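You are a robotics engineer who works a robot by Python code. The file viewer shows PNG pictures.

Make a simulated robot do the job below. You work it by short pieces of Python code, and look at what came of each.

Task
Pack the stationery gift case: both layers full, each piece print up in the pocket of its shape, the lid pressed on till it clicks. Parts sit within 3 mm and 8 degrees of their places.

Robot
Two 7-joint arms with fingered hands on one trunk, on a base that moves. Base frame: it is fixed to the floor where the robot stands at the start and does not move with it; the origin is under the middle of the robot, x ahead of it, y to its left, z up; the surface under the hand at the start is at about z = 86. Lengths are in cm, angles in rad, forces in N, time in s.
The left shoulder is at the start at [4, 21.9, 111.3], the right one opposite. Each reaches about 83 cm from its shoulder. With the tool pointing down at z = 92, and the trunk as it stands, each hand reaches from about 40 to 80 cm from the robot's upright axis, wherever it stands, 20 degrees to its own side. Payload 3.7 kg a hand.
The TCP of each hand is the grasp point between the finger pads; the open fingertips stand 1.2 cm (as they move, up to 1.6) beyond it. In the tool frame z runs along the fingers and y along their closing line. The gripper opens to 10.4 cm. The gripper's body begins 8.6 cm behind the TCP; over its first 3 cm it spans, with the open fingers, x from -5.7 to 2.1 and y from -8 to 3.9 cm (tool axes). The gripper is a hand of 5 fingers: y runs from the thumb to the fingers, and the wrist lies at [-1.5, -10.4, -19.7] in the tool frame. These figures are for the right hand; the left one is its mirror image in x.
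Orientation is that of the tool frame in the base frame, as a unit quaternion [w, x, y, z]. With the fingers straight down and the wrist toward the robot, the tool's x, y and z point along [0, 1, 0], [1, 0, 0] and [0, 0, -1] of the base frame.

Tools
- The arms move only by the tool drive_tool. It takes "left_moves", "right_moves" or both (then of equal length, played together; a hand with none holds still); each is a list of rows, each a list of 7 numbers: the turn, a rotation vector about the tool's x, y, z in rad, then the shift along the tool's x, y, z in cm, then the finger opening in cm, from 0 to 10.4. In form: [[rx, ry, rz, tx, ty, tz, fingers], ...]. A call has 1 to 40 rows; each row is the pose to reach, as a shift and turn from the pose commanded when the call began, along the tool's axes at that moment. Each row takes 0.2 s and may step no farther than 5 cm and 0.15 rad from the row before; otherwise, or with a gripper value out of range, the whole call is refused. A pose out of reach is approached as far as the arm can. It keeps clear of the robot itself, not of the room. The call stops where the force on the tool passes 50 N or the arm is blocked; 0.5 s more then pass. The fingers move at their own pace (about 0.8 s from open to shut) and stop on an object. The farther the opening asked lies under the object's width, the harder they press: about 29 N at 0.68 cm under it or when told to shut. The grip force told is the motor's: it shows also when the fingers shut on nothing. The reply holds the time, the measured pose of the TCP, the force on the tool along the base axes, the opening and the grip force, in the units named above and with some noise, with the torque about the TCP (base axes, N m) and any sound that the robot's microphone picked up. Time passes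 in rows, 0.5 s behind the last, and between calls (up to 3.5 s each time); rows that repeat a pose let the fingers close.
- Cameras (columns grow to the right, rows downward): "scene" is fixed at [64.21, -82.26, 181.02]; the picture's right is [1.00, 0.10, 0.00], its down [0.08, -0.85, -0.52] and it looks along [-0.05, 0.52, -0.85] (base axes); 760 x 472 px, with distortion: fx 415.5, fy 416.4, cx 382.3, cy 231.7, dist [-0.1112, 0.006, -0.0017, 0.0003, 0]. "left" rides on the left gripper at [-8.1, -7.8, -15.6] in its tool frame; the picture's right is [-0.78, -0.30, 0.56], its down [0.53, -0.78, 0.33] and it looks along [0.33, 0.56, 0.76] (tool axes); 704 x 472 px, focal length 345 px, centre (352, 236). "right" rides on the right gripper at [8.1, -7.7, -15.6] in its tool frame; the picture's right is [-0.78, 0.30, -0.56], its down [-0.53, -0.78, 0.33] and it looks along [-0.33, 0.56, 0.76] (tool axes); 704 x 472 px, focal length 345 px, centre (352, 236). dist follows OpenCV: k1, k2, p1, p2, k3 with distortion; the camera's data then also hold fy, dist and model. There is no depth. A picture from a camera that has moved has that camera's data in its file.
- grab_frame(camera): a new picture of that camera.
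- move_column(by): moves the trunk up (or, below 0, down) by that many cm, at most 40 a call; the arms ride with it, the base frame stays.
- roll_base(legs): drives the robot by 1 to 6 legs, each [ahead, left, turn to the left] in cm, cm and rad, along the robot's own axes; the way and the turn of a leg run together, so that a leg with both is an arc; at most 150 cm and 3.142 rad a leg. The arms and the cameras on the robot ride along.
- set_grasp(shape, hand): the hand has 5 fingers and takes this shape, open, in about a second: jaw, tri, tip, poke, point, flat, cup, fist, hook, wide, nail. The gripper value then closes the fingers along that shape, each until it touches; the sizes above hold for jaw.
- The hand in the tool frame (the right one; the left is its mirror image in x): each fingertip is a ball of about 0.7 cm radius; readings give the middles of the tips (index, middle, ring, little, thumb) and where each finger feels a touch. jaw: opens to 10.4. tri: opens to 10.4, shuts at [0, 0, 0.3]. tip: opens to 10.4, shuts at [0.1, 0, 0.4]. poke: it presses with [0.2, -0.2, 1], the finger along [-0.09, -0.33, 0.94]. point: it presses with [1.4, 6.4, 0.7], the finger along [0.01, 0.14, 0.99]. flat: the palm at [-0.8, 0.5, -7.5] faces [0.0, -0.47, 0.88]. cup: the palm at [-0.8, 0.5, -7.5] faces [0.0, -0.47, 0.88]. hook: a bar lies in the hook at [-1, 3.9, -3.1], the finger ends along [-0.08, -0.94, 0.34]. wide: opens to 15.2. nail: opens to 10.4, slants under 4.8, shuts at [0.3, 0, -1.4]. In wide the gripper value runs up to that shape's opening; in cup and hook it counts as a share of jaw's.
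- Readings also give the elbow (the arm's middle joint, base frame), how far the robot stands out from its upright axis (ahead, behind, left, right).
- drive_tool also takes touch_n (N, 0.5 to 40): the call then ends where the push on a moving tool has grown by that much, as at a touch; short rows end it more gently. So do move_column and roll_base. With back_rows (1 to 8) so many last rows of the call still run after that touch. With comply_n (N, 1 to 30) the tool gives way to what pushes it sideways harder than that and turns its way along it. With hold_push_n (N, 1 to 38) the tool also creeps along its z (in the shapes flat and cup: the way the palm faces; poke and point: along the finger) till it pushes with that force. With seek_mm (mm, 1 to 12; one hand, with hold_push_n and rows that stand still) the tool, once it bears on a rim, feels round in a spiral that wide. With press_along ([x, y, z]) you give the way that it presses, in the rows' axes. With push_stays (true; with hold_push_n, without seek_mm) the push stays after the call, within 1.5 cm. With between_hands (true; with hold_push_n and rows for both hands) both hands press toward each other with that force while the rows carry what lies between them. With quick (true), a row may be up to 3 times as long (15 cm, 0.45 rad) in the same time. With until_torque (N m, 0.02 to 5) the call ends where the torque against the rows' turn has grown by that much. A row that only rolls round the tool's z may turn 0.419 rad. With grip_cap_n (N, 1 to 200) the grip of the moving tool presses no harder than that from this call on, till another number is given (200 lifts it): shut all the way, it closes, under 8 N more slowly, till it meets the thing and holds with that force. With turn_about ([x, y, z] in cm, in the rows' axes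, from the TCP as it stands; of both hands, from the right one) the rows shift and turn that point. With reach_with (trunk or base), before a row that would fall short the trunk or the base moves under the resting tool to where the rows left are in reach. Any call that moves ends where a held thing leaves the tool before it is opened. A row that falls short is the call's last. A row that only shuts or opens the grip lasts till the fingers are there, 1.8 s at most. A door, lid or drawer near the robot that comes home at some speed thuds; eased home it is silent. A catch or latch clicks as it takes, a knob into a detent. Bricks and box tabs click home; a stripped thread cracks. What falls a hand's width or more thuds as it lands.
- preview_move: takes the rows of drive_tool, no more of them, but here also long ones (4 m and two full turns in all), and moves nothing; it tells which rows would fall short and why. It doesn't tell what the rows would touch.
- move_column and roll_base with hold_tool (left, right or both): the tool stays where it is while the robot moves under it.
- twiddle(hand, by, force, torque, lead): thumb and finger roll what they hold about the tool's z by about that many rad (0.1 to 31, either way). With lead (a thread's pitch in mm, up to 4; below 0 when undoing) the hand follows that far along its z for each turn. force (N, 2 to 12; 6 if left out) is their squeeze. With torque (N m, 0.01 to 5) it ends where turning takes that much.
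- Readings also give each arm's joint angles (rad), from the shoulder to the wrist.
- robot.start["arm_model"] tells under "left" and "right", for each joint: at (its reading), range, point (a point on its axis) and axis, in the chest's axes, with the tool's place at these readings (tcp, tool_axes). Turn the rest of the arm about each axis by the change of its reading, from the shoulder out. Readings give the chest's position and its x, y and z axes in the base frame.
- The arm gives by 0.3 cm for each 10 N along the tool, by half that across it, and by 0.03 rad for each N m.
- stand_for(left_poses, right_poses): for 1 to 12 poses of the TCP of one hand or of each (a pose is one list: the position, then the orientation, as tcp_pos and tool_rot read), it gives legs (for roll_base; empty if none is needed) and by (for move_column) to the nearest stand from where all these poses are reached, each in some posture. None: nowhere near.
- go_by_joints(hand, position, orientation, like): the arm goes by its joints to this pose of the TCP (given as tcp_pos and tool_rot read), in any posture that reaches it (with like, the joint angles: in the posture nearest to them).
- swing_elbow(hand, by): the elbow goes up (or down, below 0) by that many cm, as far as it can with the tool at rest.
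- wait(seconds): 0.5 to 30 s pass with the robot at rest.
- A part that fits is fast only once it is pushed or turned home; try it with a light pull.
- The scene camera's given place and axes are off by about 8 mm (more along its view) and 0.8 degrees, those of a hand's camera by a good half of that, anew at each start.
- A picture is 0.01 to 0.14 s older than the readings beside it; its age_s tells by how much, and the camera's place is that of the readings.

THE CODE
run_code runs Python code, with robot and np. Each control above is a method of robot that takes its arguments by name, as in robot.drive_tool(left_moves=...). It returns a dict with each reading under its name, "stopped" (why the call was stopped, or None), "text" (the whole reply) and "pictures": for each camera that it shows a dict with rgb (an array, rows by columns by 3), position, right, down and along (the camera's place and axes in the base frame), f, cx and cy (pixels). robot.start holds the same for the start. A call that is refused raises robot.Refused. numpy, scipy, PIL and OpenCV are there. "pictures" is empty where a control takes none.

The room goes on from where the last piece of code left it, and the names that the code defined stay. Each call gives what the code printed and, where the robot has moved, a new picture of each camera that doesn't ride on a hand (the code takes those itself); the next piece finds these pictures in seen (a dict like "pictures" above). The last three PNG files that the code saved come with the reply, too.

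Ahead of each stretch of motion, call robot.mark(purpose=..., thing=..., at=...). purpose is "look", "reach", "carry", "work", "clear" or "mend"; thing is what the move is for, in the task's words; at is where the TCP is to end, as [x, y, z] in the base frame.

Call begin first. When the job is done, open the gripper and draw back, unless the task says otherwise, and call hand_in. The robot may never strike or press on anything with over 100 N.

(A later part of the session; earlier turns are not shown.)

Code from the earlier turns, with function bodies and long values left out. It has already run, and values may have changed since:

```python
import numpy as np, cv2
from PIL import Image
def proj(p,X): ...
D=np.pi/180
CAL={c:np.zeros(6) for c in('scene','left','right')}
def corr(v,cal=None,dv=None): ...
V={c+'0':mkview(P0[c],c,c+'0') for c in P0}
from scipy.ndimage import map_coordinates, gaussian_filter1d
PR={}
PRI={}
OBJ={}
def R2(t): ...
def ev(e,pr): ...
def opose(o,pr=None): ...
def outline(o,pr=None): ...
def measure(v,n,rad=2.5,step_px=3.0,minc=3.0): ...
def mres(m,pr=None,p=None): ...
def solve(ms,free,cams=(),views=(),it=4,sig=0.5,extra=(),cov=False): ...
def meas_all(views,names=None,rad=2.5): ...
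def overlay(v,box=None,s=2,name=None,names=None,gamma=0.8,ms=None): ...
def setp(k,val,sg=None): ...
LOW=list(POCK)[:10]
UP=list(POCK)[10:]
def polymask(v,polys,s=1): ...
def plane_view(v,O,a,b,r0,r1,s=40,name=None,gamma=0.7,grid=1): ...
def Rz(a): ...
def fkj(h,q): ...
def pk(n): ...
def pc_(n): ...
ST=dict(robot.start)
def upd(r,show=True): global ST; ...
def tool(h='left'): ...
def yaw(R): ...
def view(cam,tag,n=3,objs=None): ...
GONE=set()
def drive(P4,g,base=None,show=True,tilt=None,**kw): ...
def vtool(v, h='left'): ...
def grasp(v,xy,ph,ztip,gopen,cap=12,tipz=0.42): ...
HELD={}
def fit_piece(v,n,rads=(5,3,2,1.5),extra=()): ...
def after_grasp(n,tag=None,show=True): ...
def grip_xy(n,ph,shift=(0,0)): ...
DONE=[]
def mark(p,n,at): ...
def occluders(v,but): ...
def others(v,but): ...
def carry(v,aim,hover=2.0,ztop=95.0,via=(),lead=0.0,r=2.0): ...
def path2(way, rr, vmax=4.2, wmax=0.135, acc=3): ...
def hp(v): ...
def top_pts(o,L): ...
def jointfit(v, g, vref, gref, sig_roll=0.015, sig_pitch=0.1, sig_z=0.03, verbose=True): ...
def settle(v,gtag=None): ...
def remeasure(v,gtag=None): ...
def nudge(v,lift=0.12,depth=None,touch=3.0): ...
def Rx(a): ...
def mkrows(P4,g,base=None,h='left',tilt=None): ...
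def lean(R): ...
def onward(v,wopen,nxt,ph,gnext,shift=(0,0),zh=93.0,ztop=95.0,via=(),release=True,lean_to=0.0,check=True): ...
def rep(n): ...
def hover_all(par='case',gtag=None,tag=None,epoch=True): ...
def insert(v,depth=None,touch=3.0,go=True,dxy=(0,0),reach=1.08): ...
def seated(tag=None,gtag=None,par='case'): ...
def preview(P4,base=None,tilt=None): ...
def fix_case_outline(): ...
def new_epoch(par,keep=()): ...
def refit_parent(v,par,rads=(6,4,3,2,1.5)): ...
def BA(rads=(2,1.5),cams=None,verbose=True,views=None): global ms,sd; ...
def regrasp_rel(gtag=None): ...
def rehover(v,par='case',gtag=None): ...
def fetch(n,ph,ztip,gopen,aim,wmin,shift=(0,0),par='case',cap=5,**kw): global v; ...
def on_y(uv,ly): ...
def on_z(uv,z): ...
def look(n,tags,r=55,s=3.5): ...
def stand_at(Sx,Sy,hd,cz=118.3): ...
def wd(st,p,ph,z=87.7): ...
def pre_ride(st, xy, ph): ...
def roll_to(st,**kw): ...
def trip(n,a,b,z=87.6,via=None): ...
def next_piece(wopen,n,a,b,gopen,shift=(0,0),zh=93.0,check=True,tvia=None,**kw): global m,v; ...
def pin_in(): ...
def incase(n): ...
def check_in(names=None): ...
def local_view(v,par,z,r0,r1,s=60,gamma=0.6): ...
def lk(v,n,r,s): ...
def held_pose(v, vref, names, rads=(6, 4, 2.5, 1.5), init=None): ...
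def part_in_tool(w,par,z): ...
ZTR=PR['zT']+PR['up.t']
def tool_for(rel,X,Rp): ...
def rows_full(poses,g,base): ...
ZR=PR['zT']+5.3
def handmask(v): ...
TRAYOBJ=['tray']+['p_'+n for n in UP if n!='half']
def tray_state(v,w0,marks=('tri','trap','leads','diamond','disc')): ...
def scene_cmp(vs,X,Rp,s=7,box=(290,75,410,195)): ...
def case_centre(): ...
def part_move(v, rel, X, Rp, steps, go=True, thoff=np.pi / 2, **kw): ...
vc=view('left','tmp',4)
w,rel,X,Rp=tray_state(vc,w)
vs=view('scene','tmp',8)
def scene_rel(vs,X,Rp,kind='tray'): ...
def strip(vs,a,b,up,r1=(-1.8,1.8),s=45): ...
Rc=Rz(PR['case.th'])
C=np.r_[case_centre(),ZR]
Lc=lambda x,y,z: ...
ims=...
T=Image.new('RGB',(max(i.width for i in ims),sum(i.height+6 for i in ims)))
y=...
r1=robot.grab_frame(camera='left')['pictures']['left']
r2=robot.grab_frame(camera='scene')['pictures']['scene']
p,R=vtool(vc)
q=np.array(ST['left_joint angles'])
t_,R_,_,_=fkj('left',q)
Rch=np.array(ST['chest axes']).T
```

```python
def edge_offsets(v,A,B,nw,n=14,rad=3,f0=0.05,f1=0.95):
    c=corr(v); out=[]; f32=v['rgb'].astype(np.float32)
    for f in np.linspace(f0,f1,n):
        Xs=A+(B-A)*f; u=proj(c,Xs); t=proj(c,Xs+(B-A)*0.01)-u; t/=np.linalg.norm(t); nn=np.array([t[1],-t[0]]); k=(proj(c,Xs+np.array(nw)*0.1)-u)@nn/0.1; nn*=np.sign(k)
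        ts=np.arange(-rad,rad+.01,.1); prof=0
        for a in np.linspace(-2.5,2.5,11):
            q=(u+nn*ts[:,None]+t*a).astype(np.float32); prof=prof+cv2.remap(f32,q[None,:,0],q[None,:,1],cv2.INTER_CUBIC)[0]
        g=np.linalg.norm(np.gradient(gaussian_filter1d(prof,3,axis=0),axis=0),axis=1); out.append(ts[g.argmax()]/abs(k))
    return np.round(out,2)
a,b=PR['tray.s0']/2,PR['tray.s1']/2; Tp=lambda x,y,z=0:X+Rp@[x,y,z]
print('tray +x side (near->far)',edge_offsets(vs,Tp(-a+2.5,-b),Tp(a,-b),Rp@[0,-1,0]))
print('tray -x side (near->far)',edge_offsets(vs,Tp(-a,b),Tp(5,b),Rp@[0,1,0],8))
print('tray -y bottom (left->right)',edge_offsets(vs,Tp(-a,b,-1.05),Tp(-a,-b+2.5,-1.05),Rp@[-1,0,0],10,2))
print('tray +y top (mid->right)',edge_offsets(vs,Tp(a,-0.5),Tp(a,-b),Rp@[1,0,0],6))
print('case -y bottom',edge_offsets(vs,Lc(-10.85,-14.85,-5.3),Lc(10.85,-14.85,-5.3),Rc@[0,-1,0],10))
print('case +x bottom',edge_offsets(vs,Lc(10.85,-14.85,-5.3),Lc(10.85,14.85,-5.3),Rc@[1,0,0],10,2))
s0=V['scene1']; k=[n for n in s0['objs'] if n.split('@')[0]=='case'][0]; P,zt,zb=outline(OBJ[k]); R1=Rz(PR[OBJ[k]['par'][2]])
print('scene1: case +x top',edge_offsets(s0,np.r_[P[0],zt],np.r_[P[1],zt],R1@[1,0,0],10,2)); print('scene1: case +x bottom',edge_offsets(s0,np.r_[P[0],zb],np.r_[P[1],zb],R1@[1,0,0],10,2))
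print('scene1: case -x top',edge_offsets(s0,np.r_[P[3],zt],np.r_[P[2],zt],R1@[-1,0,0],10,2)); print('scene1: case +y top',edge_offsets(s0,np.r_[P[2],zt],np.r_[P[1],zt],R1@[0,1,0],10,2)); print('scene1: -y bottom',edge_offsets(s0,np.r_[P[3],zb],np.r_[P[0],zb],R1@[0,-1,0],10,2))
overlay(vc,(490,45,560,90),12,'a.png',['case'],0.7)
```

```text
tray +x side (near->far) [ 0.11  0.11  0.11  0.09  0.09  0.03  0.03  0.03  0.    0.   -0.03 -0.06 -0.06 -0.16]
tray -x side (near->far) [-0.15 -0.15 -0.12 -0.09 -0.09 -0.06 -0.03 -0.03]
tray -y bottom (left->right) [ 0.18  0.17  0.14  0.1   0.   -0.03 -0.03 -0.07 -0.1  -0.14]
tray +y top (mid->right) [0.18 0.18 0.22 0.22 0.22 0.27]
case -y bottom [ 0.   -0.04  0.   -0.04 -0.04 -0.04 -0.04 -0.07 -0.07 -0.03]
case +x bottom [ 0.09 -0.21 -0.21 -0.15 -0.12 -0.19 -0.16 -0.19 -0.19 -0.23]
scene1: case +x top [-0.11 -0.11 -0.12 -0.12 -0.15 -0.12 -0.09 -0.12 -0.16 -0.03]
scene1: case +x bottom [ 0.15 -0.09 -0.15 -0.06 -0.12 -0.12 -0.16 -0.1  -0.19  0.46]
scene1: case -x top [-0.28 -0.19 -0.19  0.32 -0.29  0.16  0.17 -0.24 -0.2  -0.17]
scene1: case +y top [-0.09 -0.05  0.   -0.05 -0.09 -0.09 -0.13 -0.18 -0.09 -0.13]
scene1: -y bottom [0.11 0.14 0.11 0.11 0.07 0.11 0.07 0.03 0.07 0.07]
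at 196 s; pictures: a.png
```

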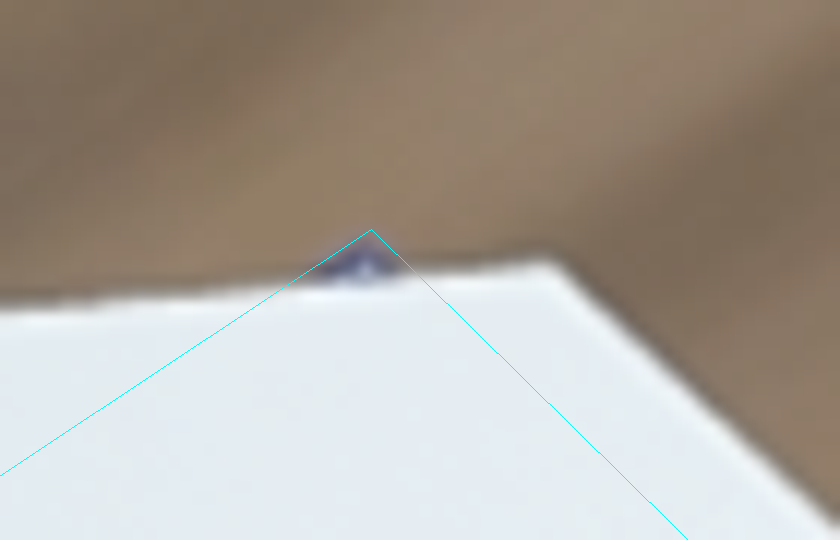

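```python
v2=view('left','tmp',6); del V['tmp']; w2,rel2,X2,Rp2=tray_state(v2,w)
d=np.abs(v2['rgb'].astype(int)-vc['rgb']).mean(2); print(d.mean(),d.max())
m=meas_all([w2],TRAYOBJ,1.5)
for x in m:
    r=mres(x)
    if x['n']=='tray':
        for e in np.unique(x['ei']): print('edge',e,r[x['ei']==e].round(1))
    else: print(x['n'],len(r),r.mean().round(2),r.std().round(2))
ages=[robot.grab_frame(camera='scene')['pictures']['scene']['age_s'] for i in range(5)]; print(ages)
```

```text
rms 0.19 in hand [ 0.12 -0.12  1.06] [ 0.72 -2.75 -1.43] dv [-0.001 -0.     0.     0.001  0.023  0.001] marks [('tri', 66), ('trap', 41), ('diamond', 19)]
tray vs case: xy [ 0.09 -0.1 ] top above rim 1.46 rot (case axes) [-0.18  0.08  0.33]
0.6781627182845403 3.0
edge 0 [-0.9  0.1  0.1  0.1  0.2  0.1  0.  -0. ]
edge 2 [-0.1 -0.1 -0.1 -0.  -0.1 -0.  -0.  -0.1 -0.  -0.   0.  -0.   0.  -0.  -0.1 -0.1  0.   0.   0.   0.1  0.   0.1  0.1  0.   0.1]
edge 3 [ 0.1  0.1 -0.  -0.   0.3  0.   0.1 -0.1 -0.   0.2  0.1 -0.  -0.1  0.1  0.1  0.1 -0.1 -0.1  0.   0.1]
edge 4 [ 0.   0.1  0.1 -0.   0.1  0.   0.   0.1 -0.   0.1  0.   0.  -0.  -0.   0.1 -0.   0.1 -0.1  0.1 -0. ]
p_tri 54 -0.14 0.23
p_high 13 -0.07 0.08
p_diamond 118 -0.13 0.13
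p_pent 32 -0.02 0.1
p_disc 48 0.04 0.13
p_trap 35 0.02 0.12
[0.127, 0.127, 0.127, 0.127, 0.127]
at 196 s; pictures: none, as the robot has not moved
```

```python
upd(robot.wait(seconds=0.5))
def tray_both():
    global vc,w,rel,X,Rp,vs
    vc=view('left','tmp',4); del V['tmp']; w,rel,X,Rp=tray_state(vc,w); vs=view('scene','tmp',8); del V['tmp']; scene_rel(vs,X,Rp)
tray_both()
```

```text
t=196.6 stop=None tcp=[47.98  4.29 94.08] yaw=-7.8 F=[0.6, -0.1, -1.0] w=0.92 gf=14.0 elbow=[12.68, 10.53, 128.44] {'left_mean force': [-0.13, -0.18, -1.73], 'left_touch': [[-0.79, 0.62, 0.42], [0.91, 0.62, 0.44], None, None, [0.02, -0.9, 0.38]]}
rms 0.19 in hand [ 0.13 -0.12  1.05] [ 0.68 -2.94 -1.21] dv [-0.001 -0.     0.     0.002  0.025  0.   ] marks [('tri', 66), ('trap', 41), ('diamond', 19)]
tray vs case: xy [ 0.07 -0.08] top above rim 1.47 rot (case axes) [0.04 0.06 0.57]
scene-model case [-0.17 -0.07] 0.02 deg
scene-model tray [-0.01  0.09] -0.03 deg
scene-model tray [-0.02  0.08] -0.05 deg
at 197 s; pictures: scene
```

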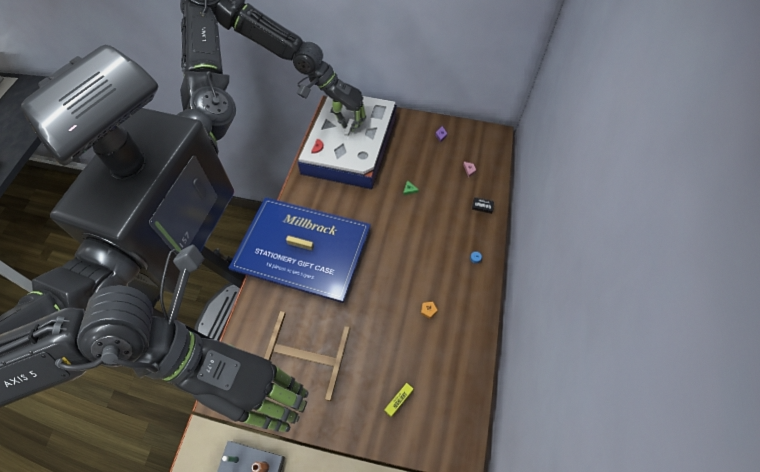

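```python
steps=[(-0.02,-0.04,1.45,.6),(-0.02,-0.04,1.4,1),(-0.02,-0.04,1.32,1),(-0.02,-0.04,1.2,1),(-0.02,-0.04,1.03,1),(-0.02,-0.04,0.85,1),(-0.02,-0.04,0.68,1),(-0.02,-0.04,0.55,1)]
part_move(vc,rel,X,Rp,steps,touch_n=3)
tray_both(); overlay(vc,None,1.6,'a.png',['case'],0.8)
```

```text
t=198.5 stop=None tcp=[47.9   4.36 93.31] yaw=-8.4 F=[-0.4, 0.8, -1.8] w=0.98 gf=13.9 elbow=[12.79, 10.85, 128.15] {'left_touch': [[-0.76, 0.58, 0.34], [0.85, 0.65, 0.37], None, None, [0.08, -0.81, 0.22]], "left joints allow a turn about the tool's z of": [0.0, 0.0]}
rms 0.15 in hand [ 0.08 -0.11  1.05] [ 0.79 -1.15 -1.11] dv [ 0.001  0.001 -0.001  0.    -0.062 -0.025] marks [('tri', 66), ('trap', 41), ('diamond', 20)]
tray vs case: xy [-0.08 -0.07] top above rim 0.62 rot (case axes) [-1.81  0.01  0.18]
scene-model case [-0.18 -0.07] 0.01 deg
scene-model tray [0.05 0.29] -0.69 deg
scene-model tray [-0.01  0.35] -0.19 deg
at 198 s; pictures: scene, a.png
```

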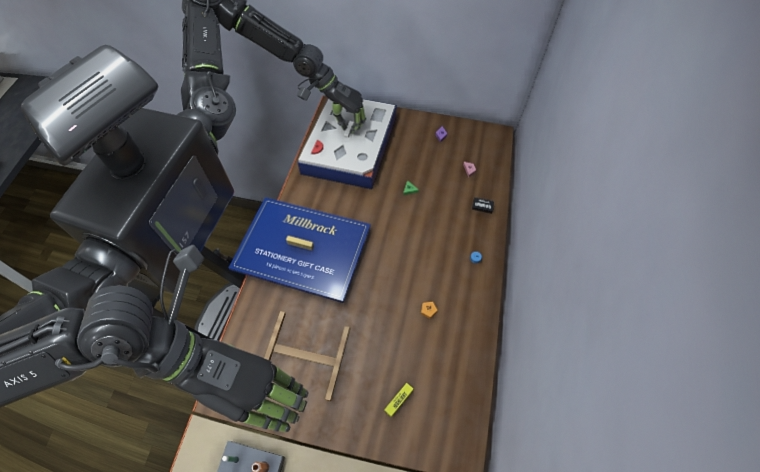

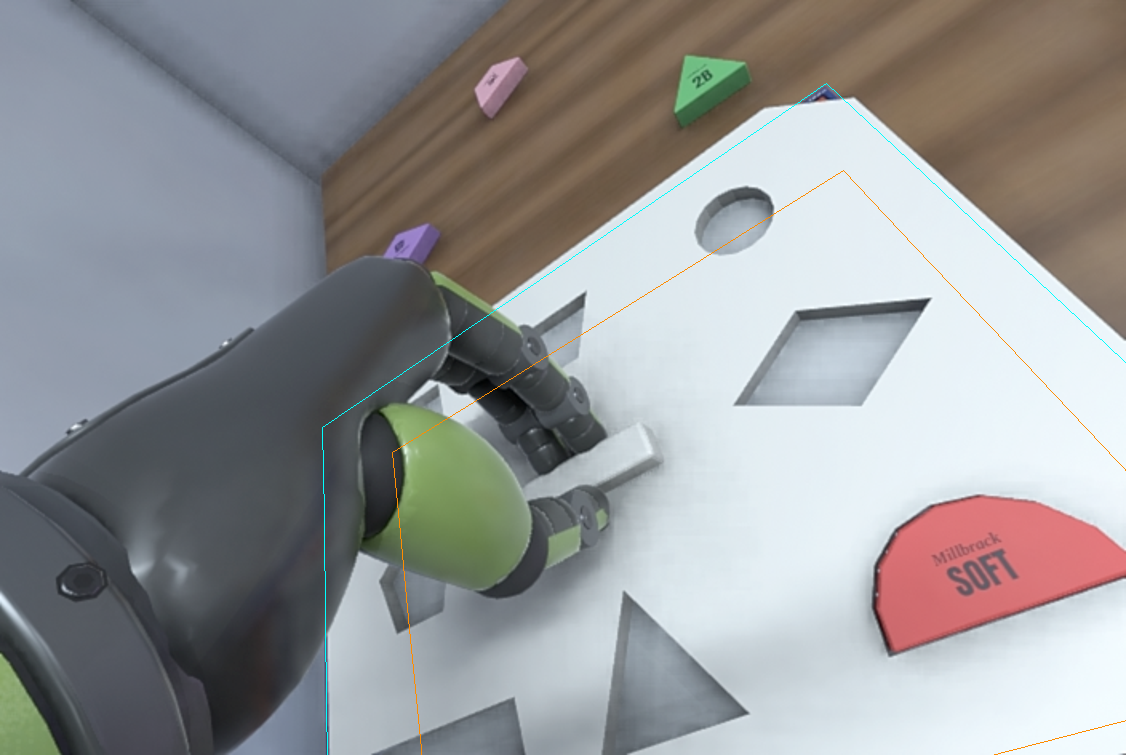

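```python
def shift_rows(v,steps,g=0):
    p,R=vtool(v); Rc=Rz(PR['case.th']); return rows_full([(p+Rc@np.array(s[:3],float),(Rz(s[3]*D) if len(s)>3 else np.eye(3))@R) for s in steps],g,(p,R))
upd(robot.drive_tool(left_moves=shift_rows(vc,[(0.02,0.09,0.03),(0.04,0.18,0.03),(0.04,0.2,0),(0.04,0.18,-0.15),(0.04,0.16,-0.3)]),touch_n=4))
tray_both()
```

```text
t=199.8 stop=None tcp=[47.87  4.75 93.  ] yaw=-8.4 F=[0.7, 0.3, -1.1] w=0.99 gf=13.4 elbow=[12.74, 10.86, 127.91] {'left_touch': [[-0.8, 0.61, 0.35], [0.97, 0.56, 0.47], None, None, [0.05, -0.8, 0.24]], "left joints allow a turn about the tool's z of": [0.0, 0.0]}
rms 0.19 in hand [ 0.1  -0.13  1.03] [ 1.31 -2.57 -0.9 ] dv [ 0.001  0.     0.     0.025 -0.013 -0.033] marks [('tri', 67), ('trap', 41), ('diamond', 23)]
tray vs case: xy [0.05 0.18] top above rim 0.28 rot (case axes) [-0.41  0.64  0.3 ]
scene-model case [-0.16 -0.07] -0.01 deg
scene-model tray [-0.07 -0.02] -0.21 deg
scene-model tray [-0.03  0.09] -0.16 deg
at 200 s; pictures: scene
```

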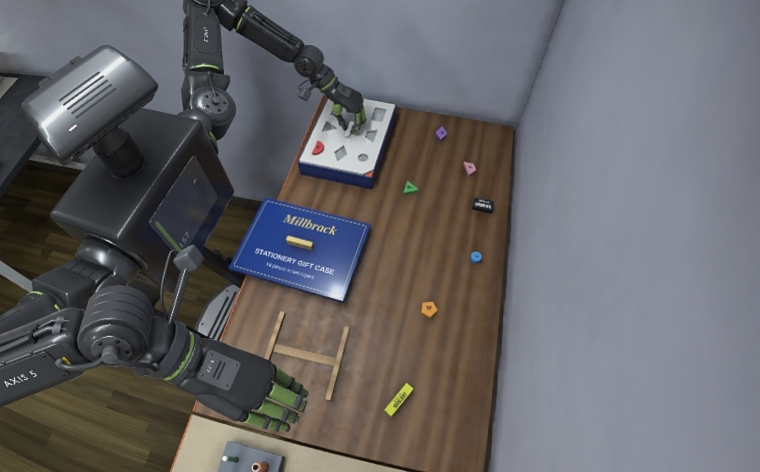

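```python
steps=[(-0.02,-0.06*min(1,i/3),-z) for i,z in enumerate([0.2,0.5,0.85,1.2,1.5,1.7,1.85,2.0,2.15,2.3],1)]
upd(robot.drive_tool(left_moves=shift_rows(vc,steps),touch_n=3.5))
tray_both(); overlay(vc,None,1.6,'a.png',['case'],0.8)
```

```text
t=202.1 stop=stopped in row 9 (left hand): the force on the tool changed by as much as was asked; the commanded pose now lies on the row's line, as far along as the tool got tcp=[47.99  4.41 91.27] yaw=-8.4 F=[0.8, 1.1, 0.7] w=1.06 gf=13.7 elbow=[13.77, 11.11, 127.88] {'left_touch': [[-0.77, 0.5, 0.46], [0.91, 0.59, 0.37], None, None, [0.03, -0.99, 0.27]], "left joints allow a turn about the tool's z of": [0.0, 0.0], 'stopped in row 9 (left hand)': "the force on the tool changed by as much as was asked; the commanded pose now lies on the row's line, as far along as the tool got"}
rms 0.15 in hand [ 0.15 -0.16  1.  ] [ 0.68 -2.9  -1.01] dv [ 0.     0.001  0.     0.018 -0.009 -0.005] marks [('tri', 67), ('trap', 44), ('diamond', 33)]
tray vs case: xy [-0.06  0.11] top above rim -1.35 rot (case axes) [-0.05  0.06  0.19]
scene-model case [-0.14 -0.07] -0.02 deg
scene-model tray [ 0.15 -0.04] -0.15 deg
scene-model tray [ 0.1  -0.01] 0.03 deg
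at 202 s; pictures: scene, a.png
```

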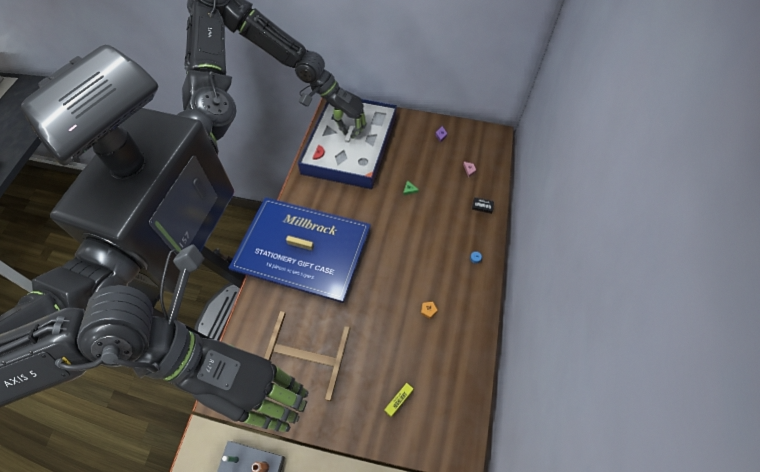

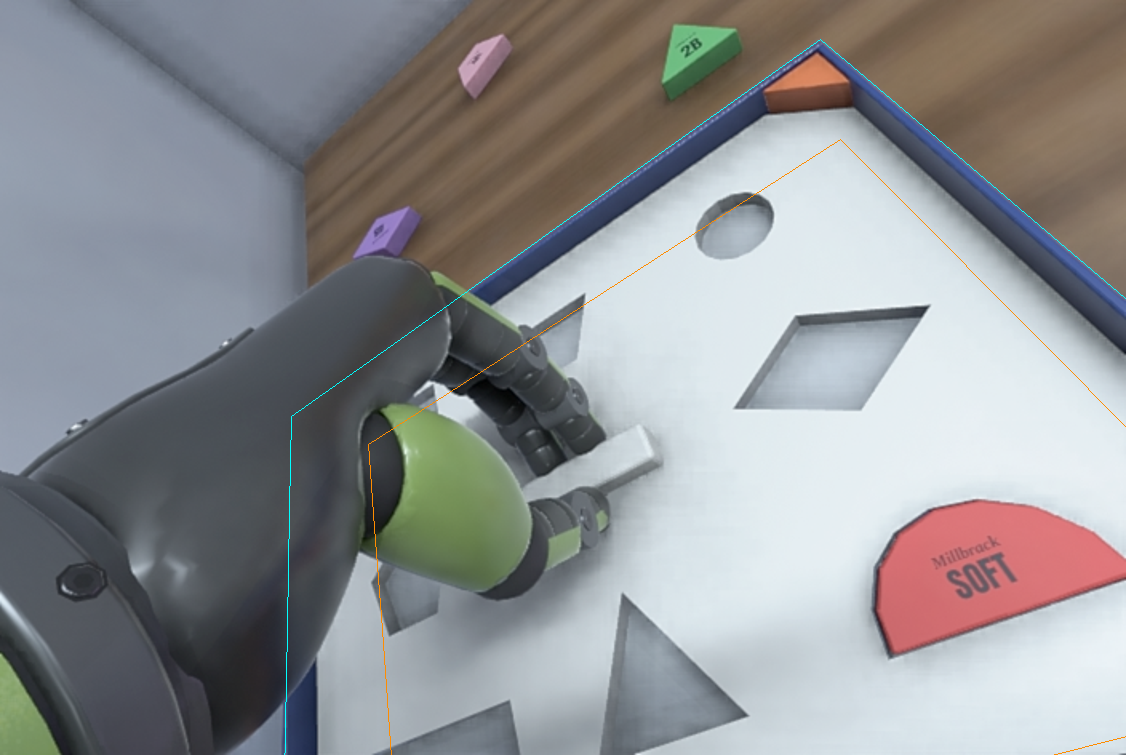

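```python
for t,v_ in V.items(): v_['objs']=[k for k in v_['objs'] if k!='thandle']
new_epoch('tray'); setp('tray.dz',X[2]-ZTR,0.1)
for n,o in OBJ.items():
    if o.get('par',('',))[0]=='tray.x':
        o['zt']=[o['zt'],'tray.dz']; o['zb']=[o['zb'],'tray.dz']
PR['tray.x'],PR['tray.y']=X[:2]; PR['tray.th']=np.arctan2(Rp[1,0],Rp[0,0])
for a in('x','y','th'): PRI['tray.'+a]=(PR['tray.'+a],1)
GONE|={'in_'+n for n in LOW}; GONE.discard('thandle'); OBJ['tray']['zb']=OBJ['tray']['zt']
def placed(n):
    o=dict(OBJ[n]); k='in_'+n; po=OBJ['p_'+n]
    o['x']=setp(k+'.x',ev(po['x'],PR),0.06); o['y']=setp(k+'.y',ev(po['y'],PR),0.06)
    o['th']=setp(k+'.th',po['th'],0.03) if isinstance(o['th'],str) else 0
    o['par']=po['par']; setp(k+'.dz',0,0.03); o['zt']=[po['zb'],k+'.dz',n+'.h']; o['zb']=po['zt']; o['usebottom']=False
    OBJ[k]=o; GONE.add('p_'+n); DONE.append(n)
print({n:(pk(n).round(1),round(opose(OBJ['p_'+n])[1]/D,1)) for n in UP},outline(OBJ['p_tri'])[1:])
def trip(n,a,b,z=87.6,via=None):
    c=pc_(n); q=pk(n); zr=outline(OBJ['p_'+n])[1]
    return path2([[*c,z,a*D],[*c,94,a*D]]+(via or [])+[[*q,95,b*D],[*q,zr+1,b*D]],[2]+[5]*len(via or [])+[2])[::2]
vlast=vc; HELD.clear()
im=next_piece(2.4,'tri',-11.7,-9.4,4.6,shift=(0.18,0),zh=92.5,ztop=95.5,via=[[58,0,95.5,-10*D]],tvia=[[56,3,95,-10*D]])
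```

```text
{'half': (array([39.9, -3.2]), np.float64(-9.4)), 'tri': (array([41.2,  5.7]), np.float64(-9.4)), 'high': (array([42.7, 14.5]), np.float64(80.6)), 'diamond': (array([46.3, -4.2]), np.float64(80.6)), 'pent': (array([49.2, 13.4]), np.float64(-9.4)), 'disc': (array([52.8, -5.3]), np.float64(80.6)), 'trap': (array([54.1,  3.6]), np.float64(170.6)), 'leads': (array([55.7, 12.4]), np.float64(80.6))} (np.float64(90.26194869219073), np.float64(89.49485079815169))
preview: every row is in reach
t=205.4 stop=None tcp=[ 66.85 -11.33  92.44] yaw=-11.7 F=[0.5, -0.9, 0.5] w=4.65 gf=0.1 elbow=[33.86, 10.55, 113.46] {"left joints allow a turn about the tool's z of": [3.316, -2.443]}
[0.819, 1.37, -0.923, 1.948, 1.03, -0.988, 0.656]
over tri : tool [ 66.83 -11.19  92.43] dv [-0.02  0.02 -0.01] piece [ 66.67 -11.16] -11.6 change [-0.02  0.06] 0.2 rms 0.65 n=65 swivel 87
at 205 s; pictures: scene, a.png
```

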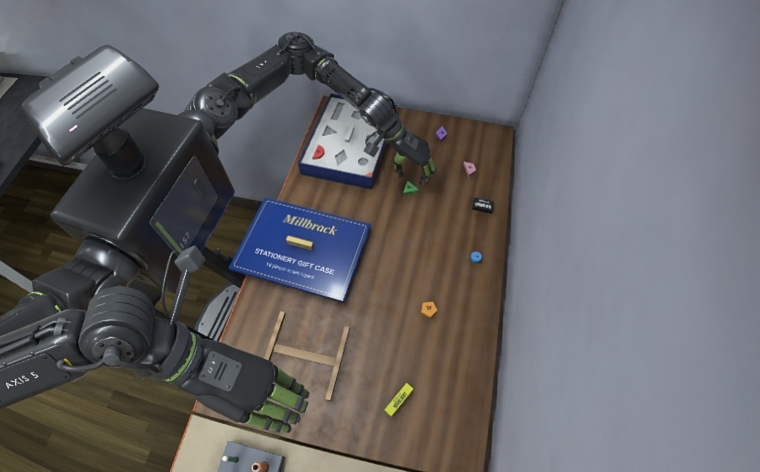

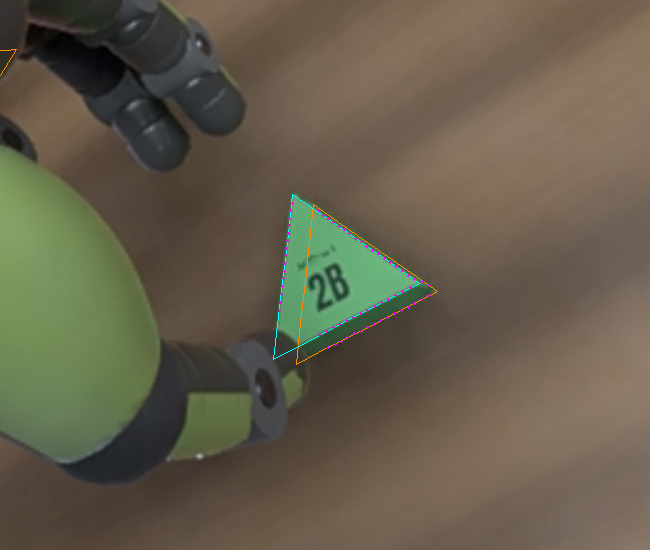

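```python
ms_src=open('meas.py').read().replace("ub_ok=(wid>1.0)","ub_ok=(wid>2.8)"); exec(ms_src); open('meas.py','w').write(ms_src)
m,s,r=fit_piece(V['h_tri'],'tri',rads=(2,1.5)); print(pc_('tri'),PR['tri.th']/D,np.sqrt(np.mean(r**2)))
fetch('tri',PR['tri.th'],0.82,4.6,-9.4,1.8,shift=(0.18,0),par='tray',via=[[56,3,94.5,-10*D]],ztop=94.5,lead=2.0)
v=V['g_tri']; u=proj(corr(v),vtool(v)[0]); overlay(v,(u[0]-60,u[1]-55,u[0]+70,u[1]+55),5,'b.png',['g_tri_o'],0.7)
```

```text
[ 66.67114418 -11.17274335] -11.578491478877506 0.11093675658244899
t=208.4 stop=None tcp=[ 66.88 -11.33  87.41] yaw=-11.8 F=[-0.4, 0.0, 0.0] w=2.59 gf=5.0 elbow=[34.21, 10.12, 111.95] {'left_mean force': [-0.01, 0.03, 0.19], 'left_touch': [[-0.38, 1.7, 0.36], [0.34, 1.4, 0.39], None, None, [0.0, -1.61, 0.33]], "left joints allow a turn about the tool's z of": [3.142, -2.443]}
aim [ 66.85 -11.21  87.49  -0.2 ] tips [-0.89, 1.97, 0.39] [0.05, -2.22, 0.24]
grasp: tool [ 66.75 -11.21  87.46] moved [-0.23 -0.09] turned -0.6 rel [-0.11 -0.28  1.15] dth -0.5 rms 0.22 n=31
t=212.3 stop=None tcp=[41.6   5.82 92.66] yaw=-9.2 F=[1.0, -0.3, 0.1] w=2.47 gf=3.4 elbow=[7.96, 8.16, 129.86] {'left_touch': [[-0.37, 1.51, 0.4], [0.46, 1.53, 0.36], None, None, [-0.03, -1.55, 0.34]], "left joints allow a turn about the tool's z of": [3.316, 0.0]}
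[1.0, 2.384, -1.656, 2.262, 1.826, -0.307, -0.295]
tray moved [0.01 0.01 0.13] dv [-0.    -0.    -0.    -0.021  0.006 -0.046]
   joint: slip [ 0.   -0.07  0.  ] yaw 0.4 tilt [-0.2 -0. ] edge rms 0.24 sd deg [0.1 0.1 0.1]
   pocket edge n=26 mean 0.02 rms 0.08
   tool [41.56  5.76 92.74] off pocket [-0.01  0.01] 0.0 deg depth -1.32
at 212 s; pictures: scene, a.png, b.png
```

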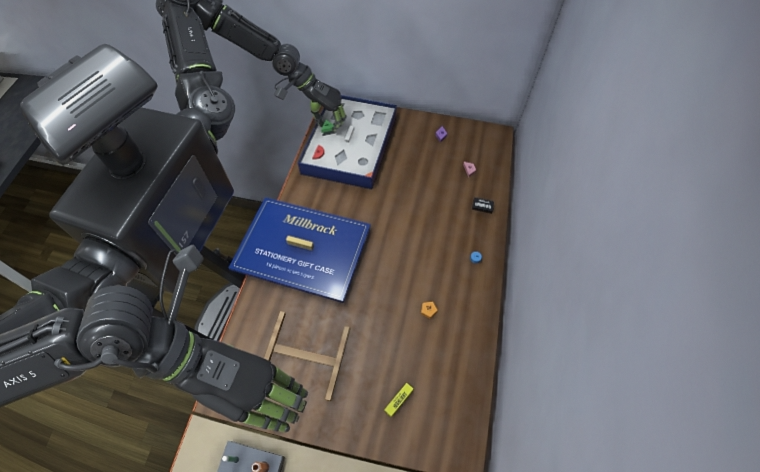

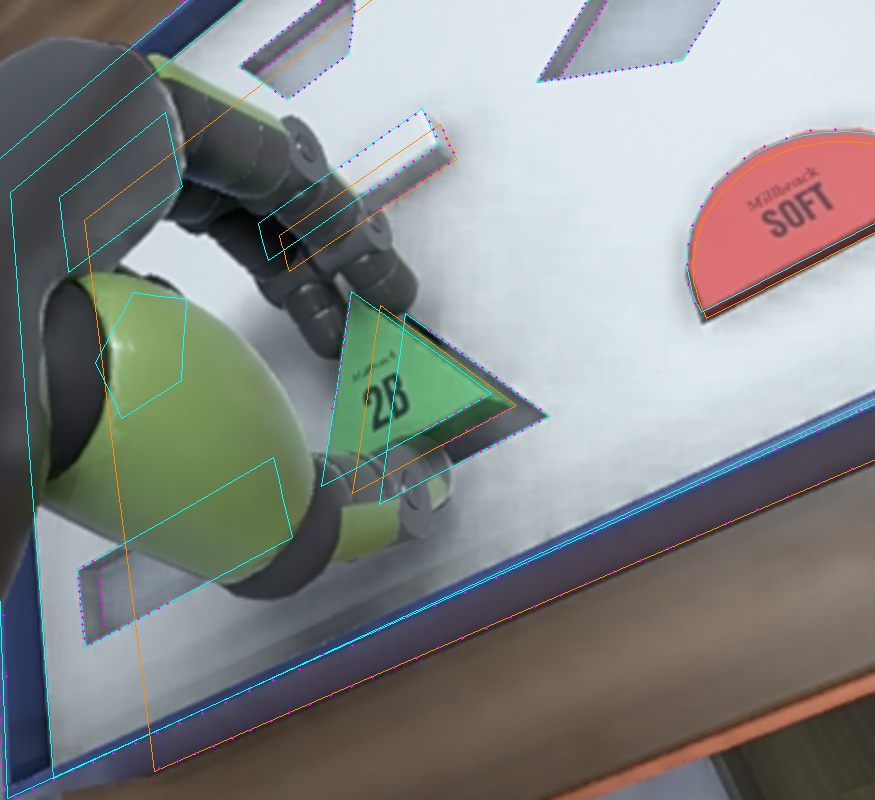

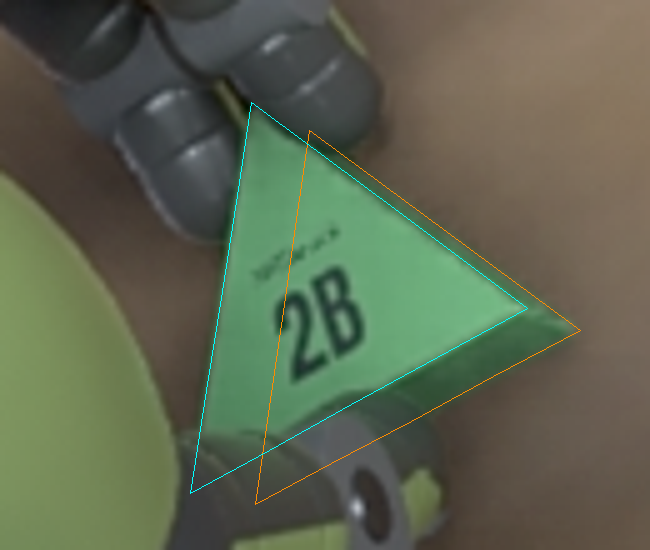

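```python
r=insert(V['c_tri'],reach=1.0,touch=3)
vlast,im=seated(par='tray'); im.save('a.png')
import inspect
```

```text
insert: corr [ 0.01 -0.02] -0.0 deg depth 0.15 aim [41.57  5.74 91.26]
t=213.8 stop=None tcp=[41.64  5.6  91.19] yaw=-8.8 F=[-0.8, -0.1, 0.4] w=2.47 gf=3.7 elbow=[9.86, 8.83, 130.73] {'left_touch': [[-0.35, 1.61, 0.41], [0.39, 1.49, 0.4], None, None, [-0.08, -1.8, 0.5]], "left joints allow a turn about the tool's z of": [0.0, 0.0]}
   joint: slip [ 0.   -0.02 -0.  ] yaw -0.2 tilt [-0.4  0.3] edge rms 0.23 sd deg [0.1 0.1 0.1]
seated: tool [41.58  5.63 91.26] dv [-0.03 -0.03  0.01] depth 0.16 off pocket [-0.  -0.1] 0.2 deg
at 214 s; pictures: scene, a.png
```

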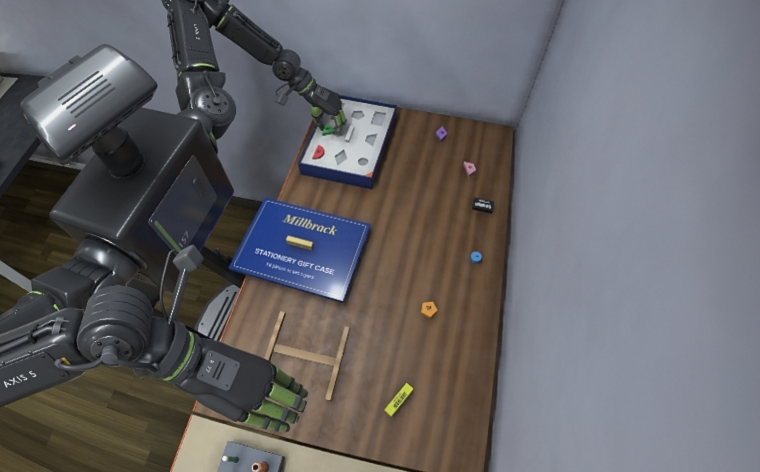

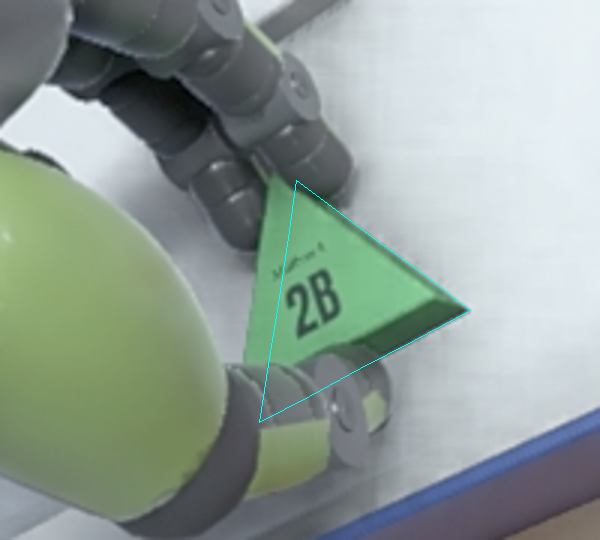

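```python
print({k:round(np.degrees(v),1) for k,v in PR.items() if k.endswith('.th') and k.split('.')[0] in UP+['case','tray']})
next_piece(3.4,'pent',-7,-9.4,4.8,zh=92.5,ztop=95.5)
```

```text
{'diamond.th': np.float64(86.2), 'trap.th': np.float64(17.4), 'tri.th': np.float64(-11.6), 'half.th': np.float64(-111.1), 'leads.th': np.float64(-9.1), 'pent.th': np.float64(-7.1), 'high.th': np.float64(54.1), 'case.th': np.float64(-9.6), 'tray.th': np.float64(80.7)}
preview: every row is in reach
t=218.8 stop=None tcp=[ 72.94 -46.57  92.23] yaw=-7.4 F=[0.5, 0.6, 0.7] w=4.77 gf=0.0 elbow=[51.52, -16.59, 108.78] {"left joints allow a turn about the tool's z of": [1.745, -1.396]}
[1.246, 0.302, -1.265, 1.41, 0.653, -1.421, 1.115]
over pent : tool [ 72.96 -46.55  92.33] dv [0. 0. 0.] piece [ 73.11 -46.6 ] -6.8 change [0.05 0.03] 0.3 rms 0.16 n=82 swivel 70
at 219 s; pictures: scene, a.png
```

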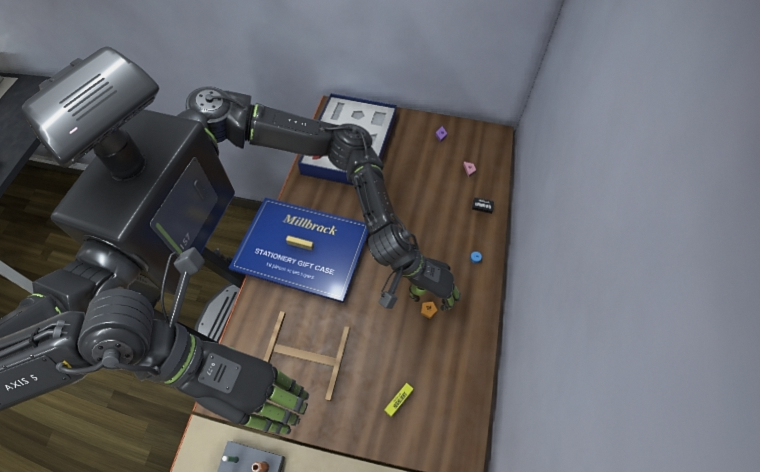

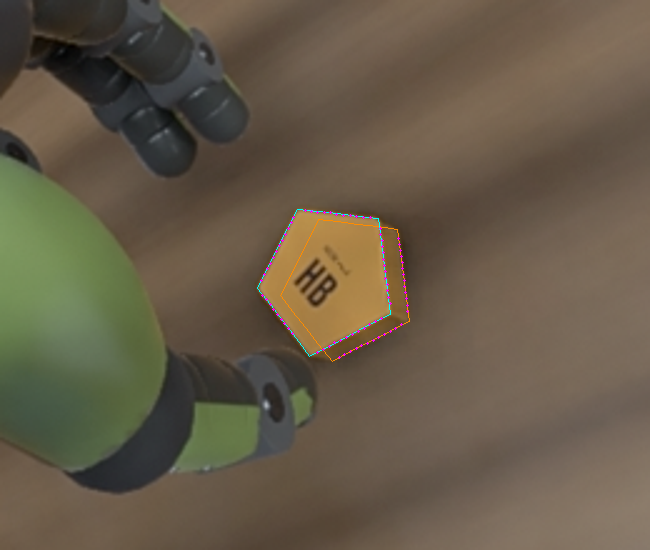

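```python
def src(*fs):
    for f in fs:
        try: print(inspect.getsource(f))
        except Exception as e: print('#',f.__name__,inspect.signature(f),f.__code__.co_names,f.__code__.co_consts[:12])
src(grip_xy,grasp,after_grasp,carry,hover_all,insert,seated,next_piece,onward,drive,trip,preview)
print(grip_xy('pent',0.0,(0,0)),grip_xy('pent',0.0,(1,0)),grip_xy('pent',0.0,(0,1)))
```

```text
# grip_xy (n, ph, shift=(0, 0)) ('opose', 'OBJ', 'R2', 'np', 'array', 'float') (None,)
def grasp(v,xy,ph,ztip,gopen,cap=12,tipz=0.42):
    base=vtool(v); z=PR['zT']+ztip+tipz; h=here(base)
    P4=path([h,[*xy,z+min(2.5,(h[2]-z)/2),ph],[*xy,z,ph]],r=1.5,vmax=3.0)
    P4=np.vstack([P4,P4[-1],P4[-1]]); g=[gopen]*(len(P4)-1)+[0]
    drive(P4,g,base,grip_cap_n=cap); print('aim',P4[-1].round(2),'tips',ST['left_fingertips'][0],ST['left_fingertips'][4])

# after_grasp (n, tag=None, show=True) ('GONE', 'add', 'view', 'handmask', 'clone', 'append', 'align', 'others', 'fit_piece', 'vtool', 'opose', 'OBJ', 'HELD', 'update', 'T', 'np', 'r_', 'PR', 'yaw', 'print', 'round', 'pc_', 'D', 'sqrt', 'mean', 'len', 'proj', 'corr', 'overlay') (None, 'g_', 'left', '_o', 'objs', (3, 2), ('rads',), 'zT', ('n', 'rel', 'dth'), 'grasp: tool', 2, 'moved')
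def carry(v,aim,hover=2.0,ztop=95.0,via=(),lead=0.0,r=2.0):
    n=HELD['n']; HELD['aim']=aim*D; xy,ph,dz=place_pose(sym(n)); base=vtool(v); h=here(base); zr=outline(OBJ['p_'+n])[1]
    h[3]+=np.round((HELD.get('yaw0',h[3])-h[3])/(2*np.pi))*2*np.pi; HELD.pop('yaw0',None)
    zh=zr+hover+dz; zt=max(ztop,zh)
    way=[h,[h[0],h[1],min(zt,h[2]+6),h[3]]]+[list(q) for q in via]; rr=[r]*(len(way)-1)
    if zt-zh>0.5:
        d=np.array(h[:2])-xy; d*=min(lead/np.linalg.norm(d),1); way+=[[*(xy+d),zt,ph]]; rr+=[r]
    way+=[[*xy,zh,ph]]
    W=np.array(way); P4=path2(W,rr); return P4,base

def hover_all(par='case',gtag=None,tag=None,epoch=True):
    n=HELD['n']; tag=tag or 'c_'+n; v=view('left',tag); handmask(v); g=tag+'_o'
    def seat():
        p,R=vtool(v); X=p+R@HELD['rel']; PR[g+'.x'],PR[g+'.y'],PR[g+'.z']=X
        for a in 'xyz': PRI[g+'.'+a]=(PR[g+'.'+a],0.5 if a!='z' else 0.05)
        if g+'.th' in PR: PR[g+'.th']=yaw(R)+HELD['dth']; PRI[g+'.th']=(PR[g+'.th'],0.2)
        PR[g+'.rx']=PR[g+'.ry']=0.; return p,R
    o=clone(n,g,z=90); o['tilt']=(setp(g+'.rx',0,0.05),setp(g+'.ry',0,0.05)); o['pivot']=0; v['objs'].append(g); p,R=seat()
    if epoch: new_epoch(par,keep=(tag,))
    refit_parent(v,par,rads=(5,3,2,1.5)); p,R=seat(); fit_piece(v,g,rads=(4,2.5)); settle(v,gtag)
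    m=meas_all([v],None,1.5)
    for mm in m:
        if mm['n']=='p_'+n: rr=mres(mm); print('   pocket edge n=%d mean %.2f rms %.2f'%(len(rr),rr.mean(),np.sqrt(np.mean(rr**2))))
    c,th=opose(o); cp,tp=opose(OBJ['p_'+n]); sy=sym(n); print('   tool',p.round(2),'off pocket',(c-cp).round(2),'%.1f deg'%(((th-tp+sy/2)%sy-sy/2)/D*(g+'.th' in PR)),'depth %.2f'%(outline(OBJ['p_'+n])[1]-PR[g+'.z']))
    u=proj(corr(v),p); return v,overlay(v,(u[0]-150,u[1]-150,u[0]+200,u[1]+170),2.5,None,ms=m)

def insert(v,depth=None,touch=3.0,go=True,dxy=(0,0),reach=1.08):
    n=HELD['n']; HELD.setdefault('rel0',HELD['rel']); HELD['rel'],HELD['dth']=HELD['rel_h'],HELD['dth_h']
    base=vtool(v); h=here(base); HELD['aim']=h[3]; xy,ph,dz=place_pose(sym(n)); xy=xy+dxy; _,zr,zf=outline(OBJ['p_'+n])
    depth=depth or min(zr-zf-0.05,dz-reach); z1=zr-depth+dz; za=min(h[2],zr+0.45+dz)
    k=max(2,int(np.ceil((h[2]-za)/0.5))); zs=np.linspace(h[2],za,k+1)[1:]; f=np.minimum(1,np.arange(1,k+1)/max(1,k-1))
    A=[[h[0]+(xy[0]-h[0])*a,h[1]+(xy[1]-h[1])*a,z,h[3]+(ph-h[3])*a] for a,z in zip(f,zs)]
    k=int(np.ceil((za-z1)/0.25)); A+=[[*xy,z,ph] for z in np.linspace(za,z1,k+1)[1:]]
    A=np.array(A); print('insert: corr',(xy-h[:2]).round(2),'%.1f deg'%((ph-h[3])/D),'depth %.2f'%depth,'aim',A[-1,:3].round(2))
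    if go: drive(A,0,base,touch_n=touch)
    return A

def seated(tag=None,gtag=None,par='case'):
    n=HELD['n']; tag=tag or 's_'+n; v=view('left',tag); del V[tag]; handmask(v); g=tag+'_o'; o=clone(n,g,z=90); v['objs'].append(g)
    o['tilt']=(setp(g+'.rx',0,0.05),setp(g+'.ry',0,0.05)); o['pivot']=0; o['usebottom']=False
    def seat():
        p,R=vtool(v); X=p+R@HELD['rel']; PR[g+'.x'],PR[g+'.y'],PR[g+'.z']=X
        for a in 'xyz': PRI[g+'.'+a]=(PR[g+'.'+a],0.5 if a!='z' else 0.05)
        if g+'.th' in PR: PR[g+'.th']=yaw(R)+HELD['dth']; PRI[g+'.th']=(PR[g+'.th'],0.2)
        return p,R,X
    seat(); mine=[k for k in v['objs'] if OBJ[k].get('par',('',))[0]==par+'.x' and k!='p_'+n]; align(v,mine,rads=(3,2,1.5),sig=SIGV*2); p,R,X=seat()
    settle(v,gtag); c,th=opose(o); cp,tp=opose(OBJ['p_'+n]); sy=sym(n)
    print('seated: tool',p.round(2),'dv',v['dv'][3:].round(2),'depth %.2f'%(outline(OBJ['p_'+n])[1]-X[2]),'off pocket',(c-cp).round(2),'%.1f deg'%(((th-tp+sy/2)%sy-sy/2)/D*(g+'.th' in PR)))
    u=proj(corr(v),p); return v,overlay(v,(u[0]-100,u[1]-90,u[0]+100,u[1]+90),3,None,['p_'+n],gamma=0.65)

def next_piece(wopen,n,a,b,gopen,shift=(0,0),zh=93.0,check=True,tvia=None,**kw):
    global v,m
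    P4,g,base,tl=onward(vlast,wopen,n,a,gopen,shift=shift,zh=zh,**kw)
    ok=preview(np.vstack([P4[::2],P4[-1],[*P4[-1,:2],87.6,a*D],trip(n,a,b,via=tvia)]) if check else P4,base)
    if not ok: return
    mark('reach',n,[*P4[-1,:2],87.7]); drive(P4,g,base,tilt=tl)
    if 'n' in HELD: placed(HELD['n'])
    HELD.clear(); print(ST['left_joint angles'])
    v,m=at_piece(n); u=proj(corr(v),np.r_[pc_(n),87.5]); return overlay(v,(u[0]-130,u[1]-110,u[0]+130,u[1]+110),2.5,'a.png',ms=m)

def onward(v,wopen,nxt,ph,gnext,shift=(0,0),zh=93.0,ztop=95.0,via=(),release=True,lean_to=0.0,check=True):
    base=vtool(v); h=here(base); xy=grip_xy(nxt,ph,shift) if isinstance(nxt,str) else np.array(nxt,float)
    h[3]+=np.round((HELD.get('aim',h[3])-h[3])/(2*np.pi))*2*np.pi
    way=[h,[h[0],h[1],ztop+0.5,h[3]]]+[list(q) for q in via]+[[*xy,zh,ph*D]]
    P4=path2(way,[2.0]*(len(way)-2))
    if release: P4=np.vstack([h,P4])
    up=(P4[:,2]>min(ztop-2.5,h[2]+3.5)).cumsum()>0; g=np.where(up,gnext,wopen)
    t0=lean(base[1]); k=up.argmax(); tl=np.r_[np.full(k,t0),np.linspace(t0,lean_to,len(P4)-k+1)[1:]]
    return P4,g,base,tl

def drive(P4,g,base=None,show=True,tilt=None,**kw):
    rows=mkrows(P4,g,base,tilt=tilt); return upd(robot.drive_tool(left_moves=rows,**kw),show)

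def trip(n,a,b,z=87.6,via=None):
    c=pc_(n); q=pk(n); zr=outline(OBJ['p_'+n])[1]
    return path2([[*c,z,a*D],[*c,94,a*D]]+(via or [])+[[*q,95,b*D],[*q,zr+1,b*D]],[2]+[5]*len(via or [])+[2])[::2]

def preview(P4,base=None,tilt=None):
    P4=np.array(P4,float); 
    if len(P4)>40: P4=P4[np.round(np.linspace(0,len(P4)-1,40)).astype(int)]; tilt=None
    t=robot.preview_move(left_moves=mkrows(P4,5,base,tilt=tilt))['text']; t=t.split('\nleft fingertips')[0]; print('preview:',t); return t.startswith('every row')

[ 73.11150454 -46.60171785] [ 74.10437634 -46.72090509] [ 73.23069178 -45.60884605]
at 219 s; pictures: none, as the robot has not moved
```

```python
fetch('pent',PR['pent.th'],0.82,4.8,-9.4,3.0,shift=(0.13,0),par='tray',ztop=94.5,lead=2.0)
```

```text
t=221.5 stop=None tcp=[ 73.32 -46.63  87.53] yaw=-6.7 F=[0.1, 0.8, 0.5] w=2.80 gf=4.0 elbow=[50.73, -17.01, 106.56] {'left_mean force': [-0.07, -0.06, 0.19], 'left_touch': [[-0.51, 1.6, 0.39], [0.47, 1.62, 0.35], None, None, [0.01, -1.82, 0.3]], "left joints allow a turn about the tool's z of": [1.745, -1.222]}
aim [ 73.24 -46.62  87.49  -0.12] tips [-0.94, 2.07, 0.41] [0.01, -2.41, 0.3]
grasp: tool [ 73.33 -46.62  87.5 ] moved [0.17 0.  ] turned -0.1 rel [ 0.01 -0.06  1.19] dth -0.1 rms 0.24 n=73
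Traceback (most recent call last):
  File "code104", line 1, in <module>
    fetch('pent',PR['pent.th'],0.82,4.8,-9.4,3.0,shift=(0.13,0),par='tray',ztop=94.5,lead=2.0)
    ~~~~~^^^^^^^^^^^^^^^^^^^^^^^^^^^^^^^^^^^^^^^^^^^^^^^^^^^^^^^^^^^^^^^^^^^^^^^^^^^^^^^^^^^^^
  File "code48", line 6, in fetch
    assert ST['left_grip_width']>wmin
           ^^^^^^^^^^^^^^^^^^^^^^^^^^
AssertionError
at 221 s; pictures: scene, a.png
```

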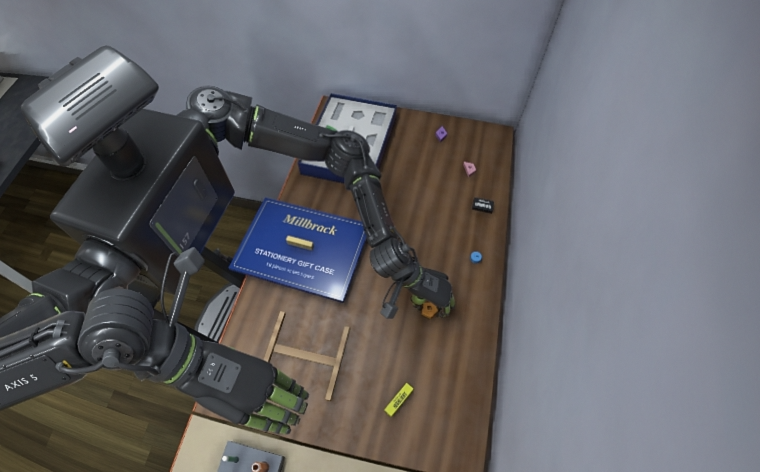

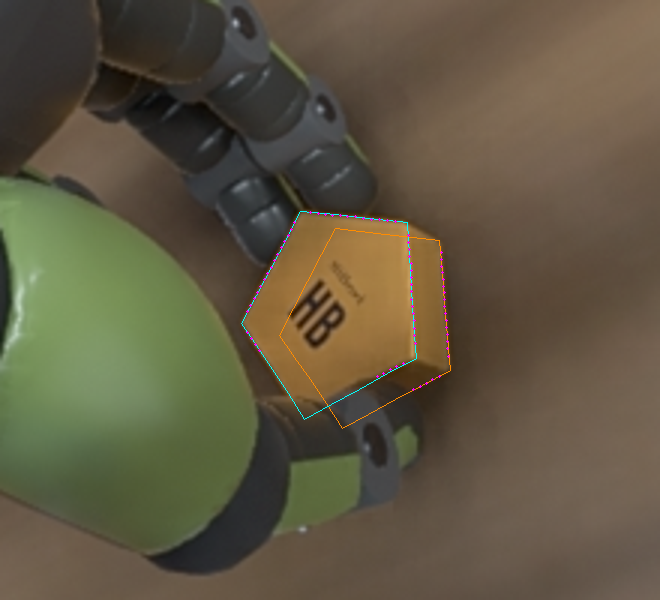

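```python
def carry_on(n,aim,par='tray',**kw):
    global v
    kw.setdefault('hover',1.3); P4,base=carry(V['g_'+n],aim,**kw)
    mark('carry',n,[*P4[-1,:2],P4[-1,2]-kw['hover']-0.3]); drive(P4,0,base); print(ST['left_joint angles'])
    v,im2=hover_all(par); im2.save('a.png')
carry_on('pent',-9.4,ztop=94.5,lead=2.0)
```

```text
t=226.9 stop=None tcp=[48.92 13.2  92.77] yaw=-8.7 F=[-0.8, 0.2, -0.4] w=2.73 gf=5.0 elbow=[12.59, 11.79, 124.75] {'left_touch': [[-0.54, 1.54, 0.32], [0.45, 1.63, 0.6], None, None, [0.05, -1.71, 0.37]], "left joints allow a turn about the tool's z of": [2.618, -0.175]}
[1.138, 2.155, -1.587, 1.885, 1.977, -0.534, -0.447]
tray moved [-0.06 -0.12  0.11] dv [-0.001 -0.    -0.    -0.069 -0.007 -0.088]
   joint: slip [-0.05  0.01  0.01] yaw 0.6 tilt [ 1.1 -1.7] edge rms 0.23 sd deg [0.1 0.1 0.1]
   pocket edge n=20 mean 0.02 rms 0.15
   tool [48.86 13.16 92.88] off pocket [-0.28 -0.22] 1.1 deg depth -1.42
at 227 s; pictures: scene, a.png
```

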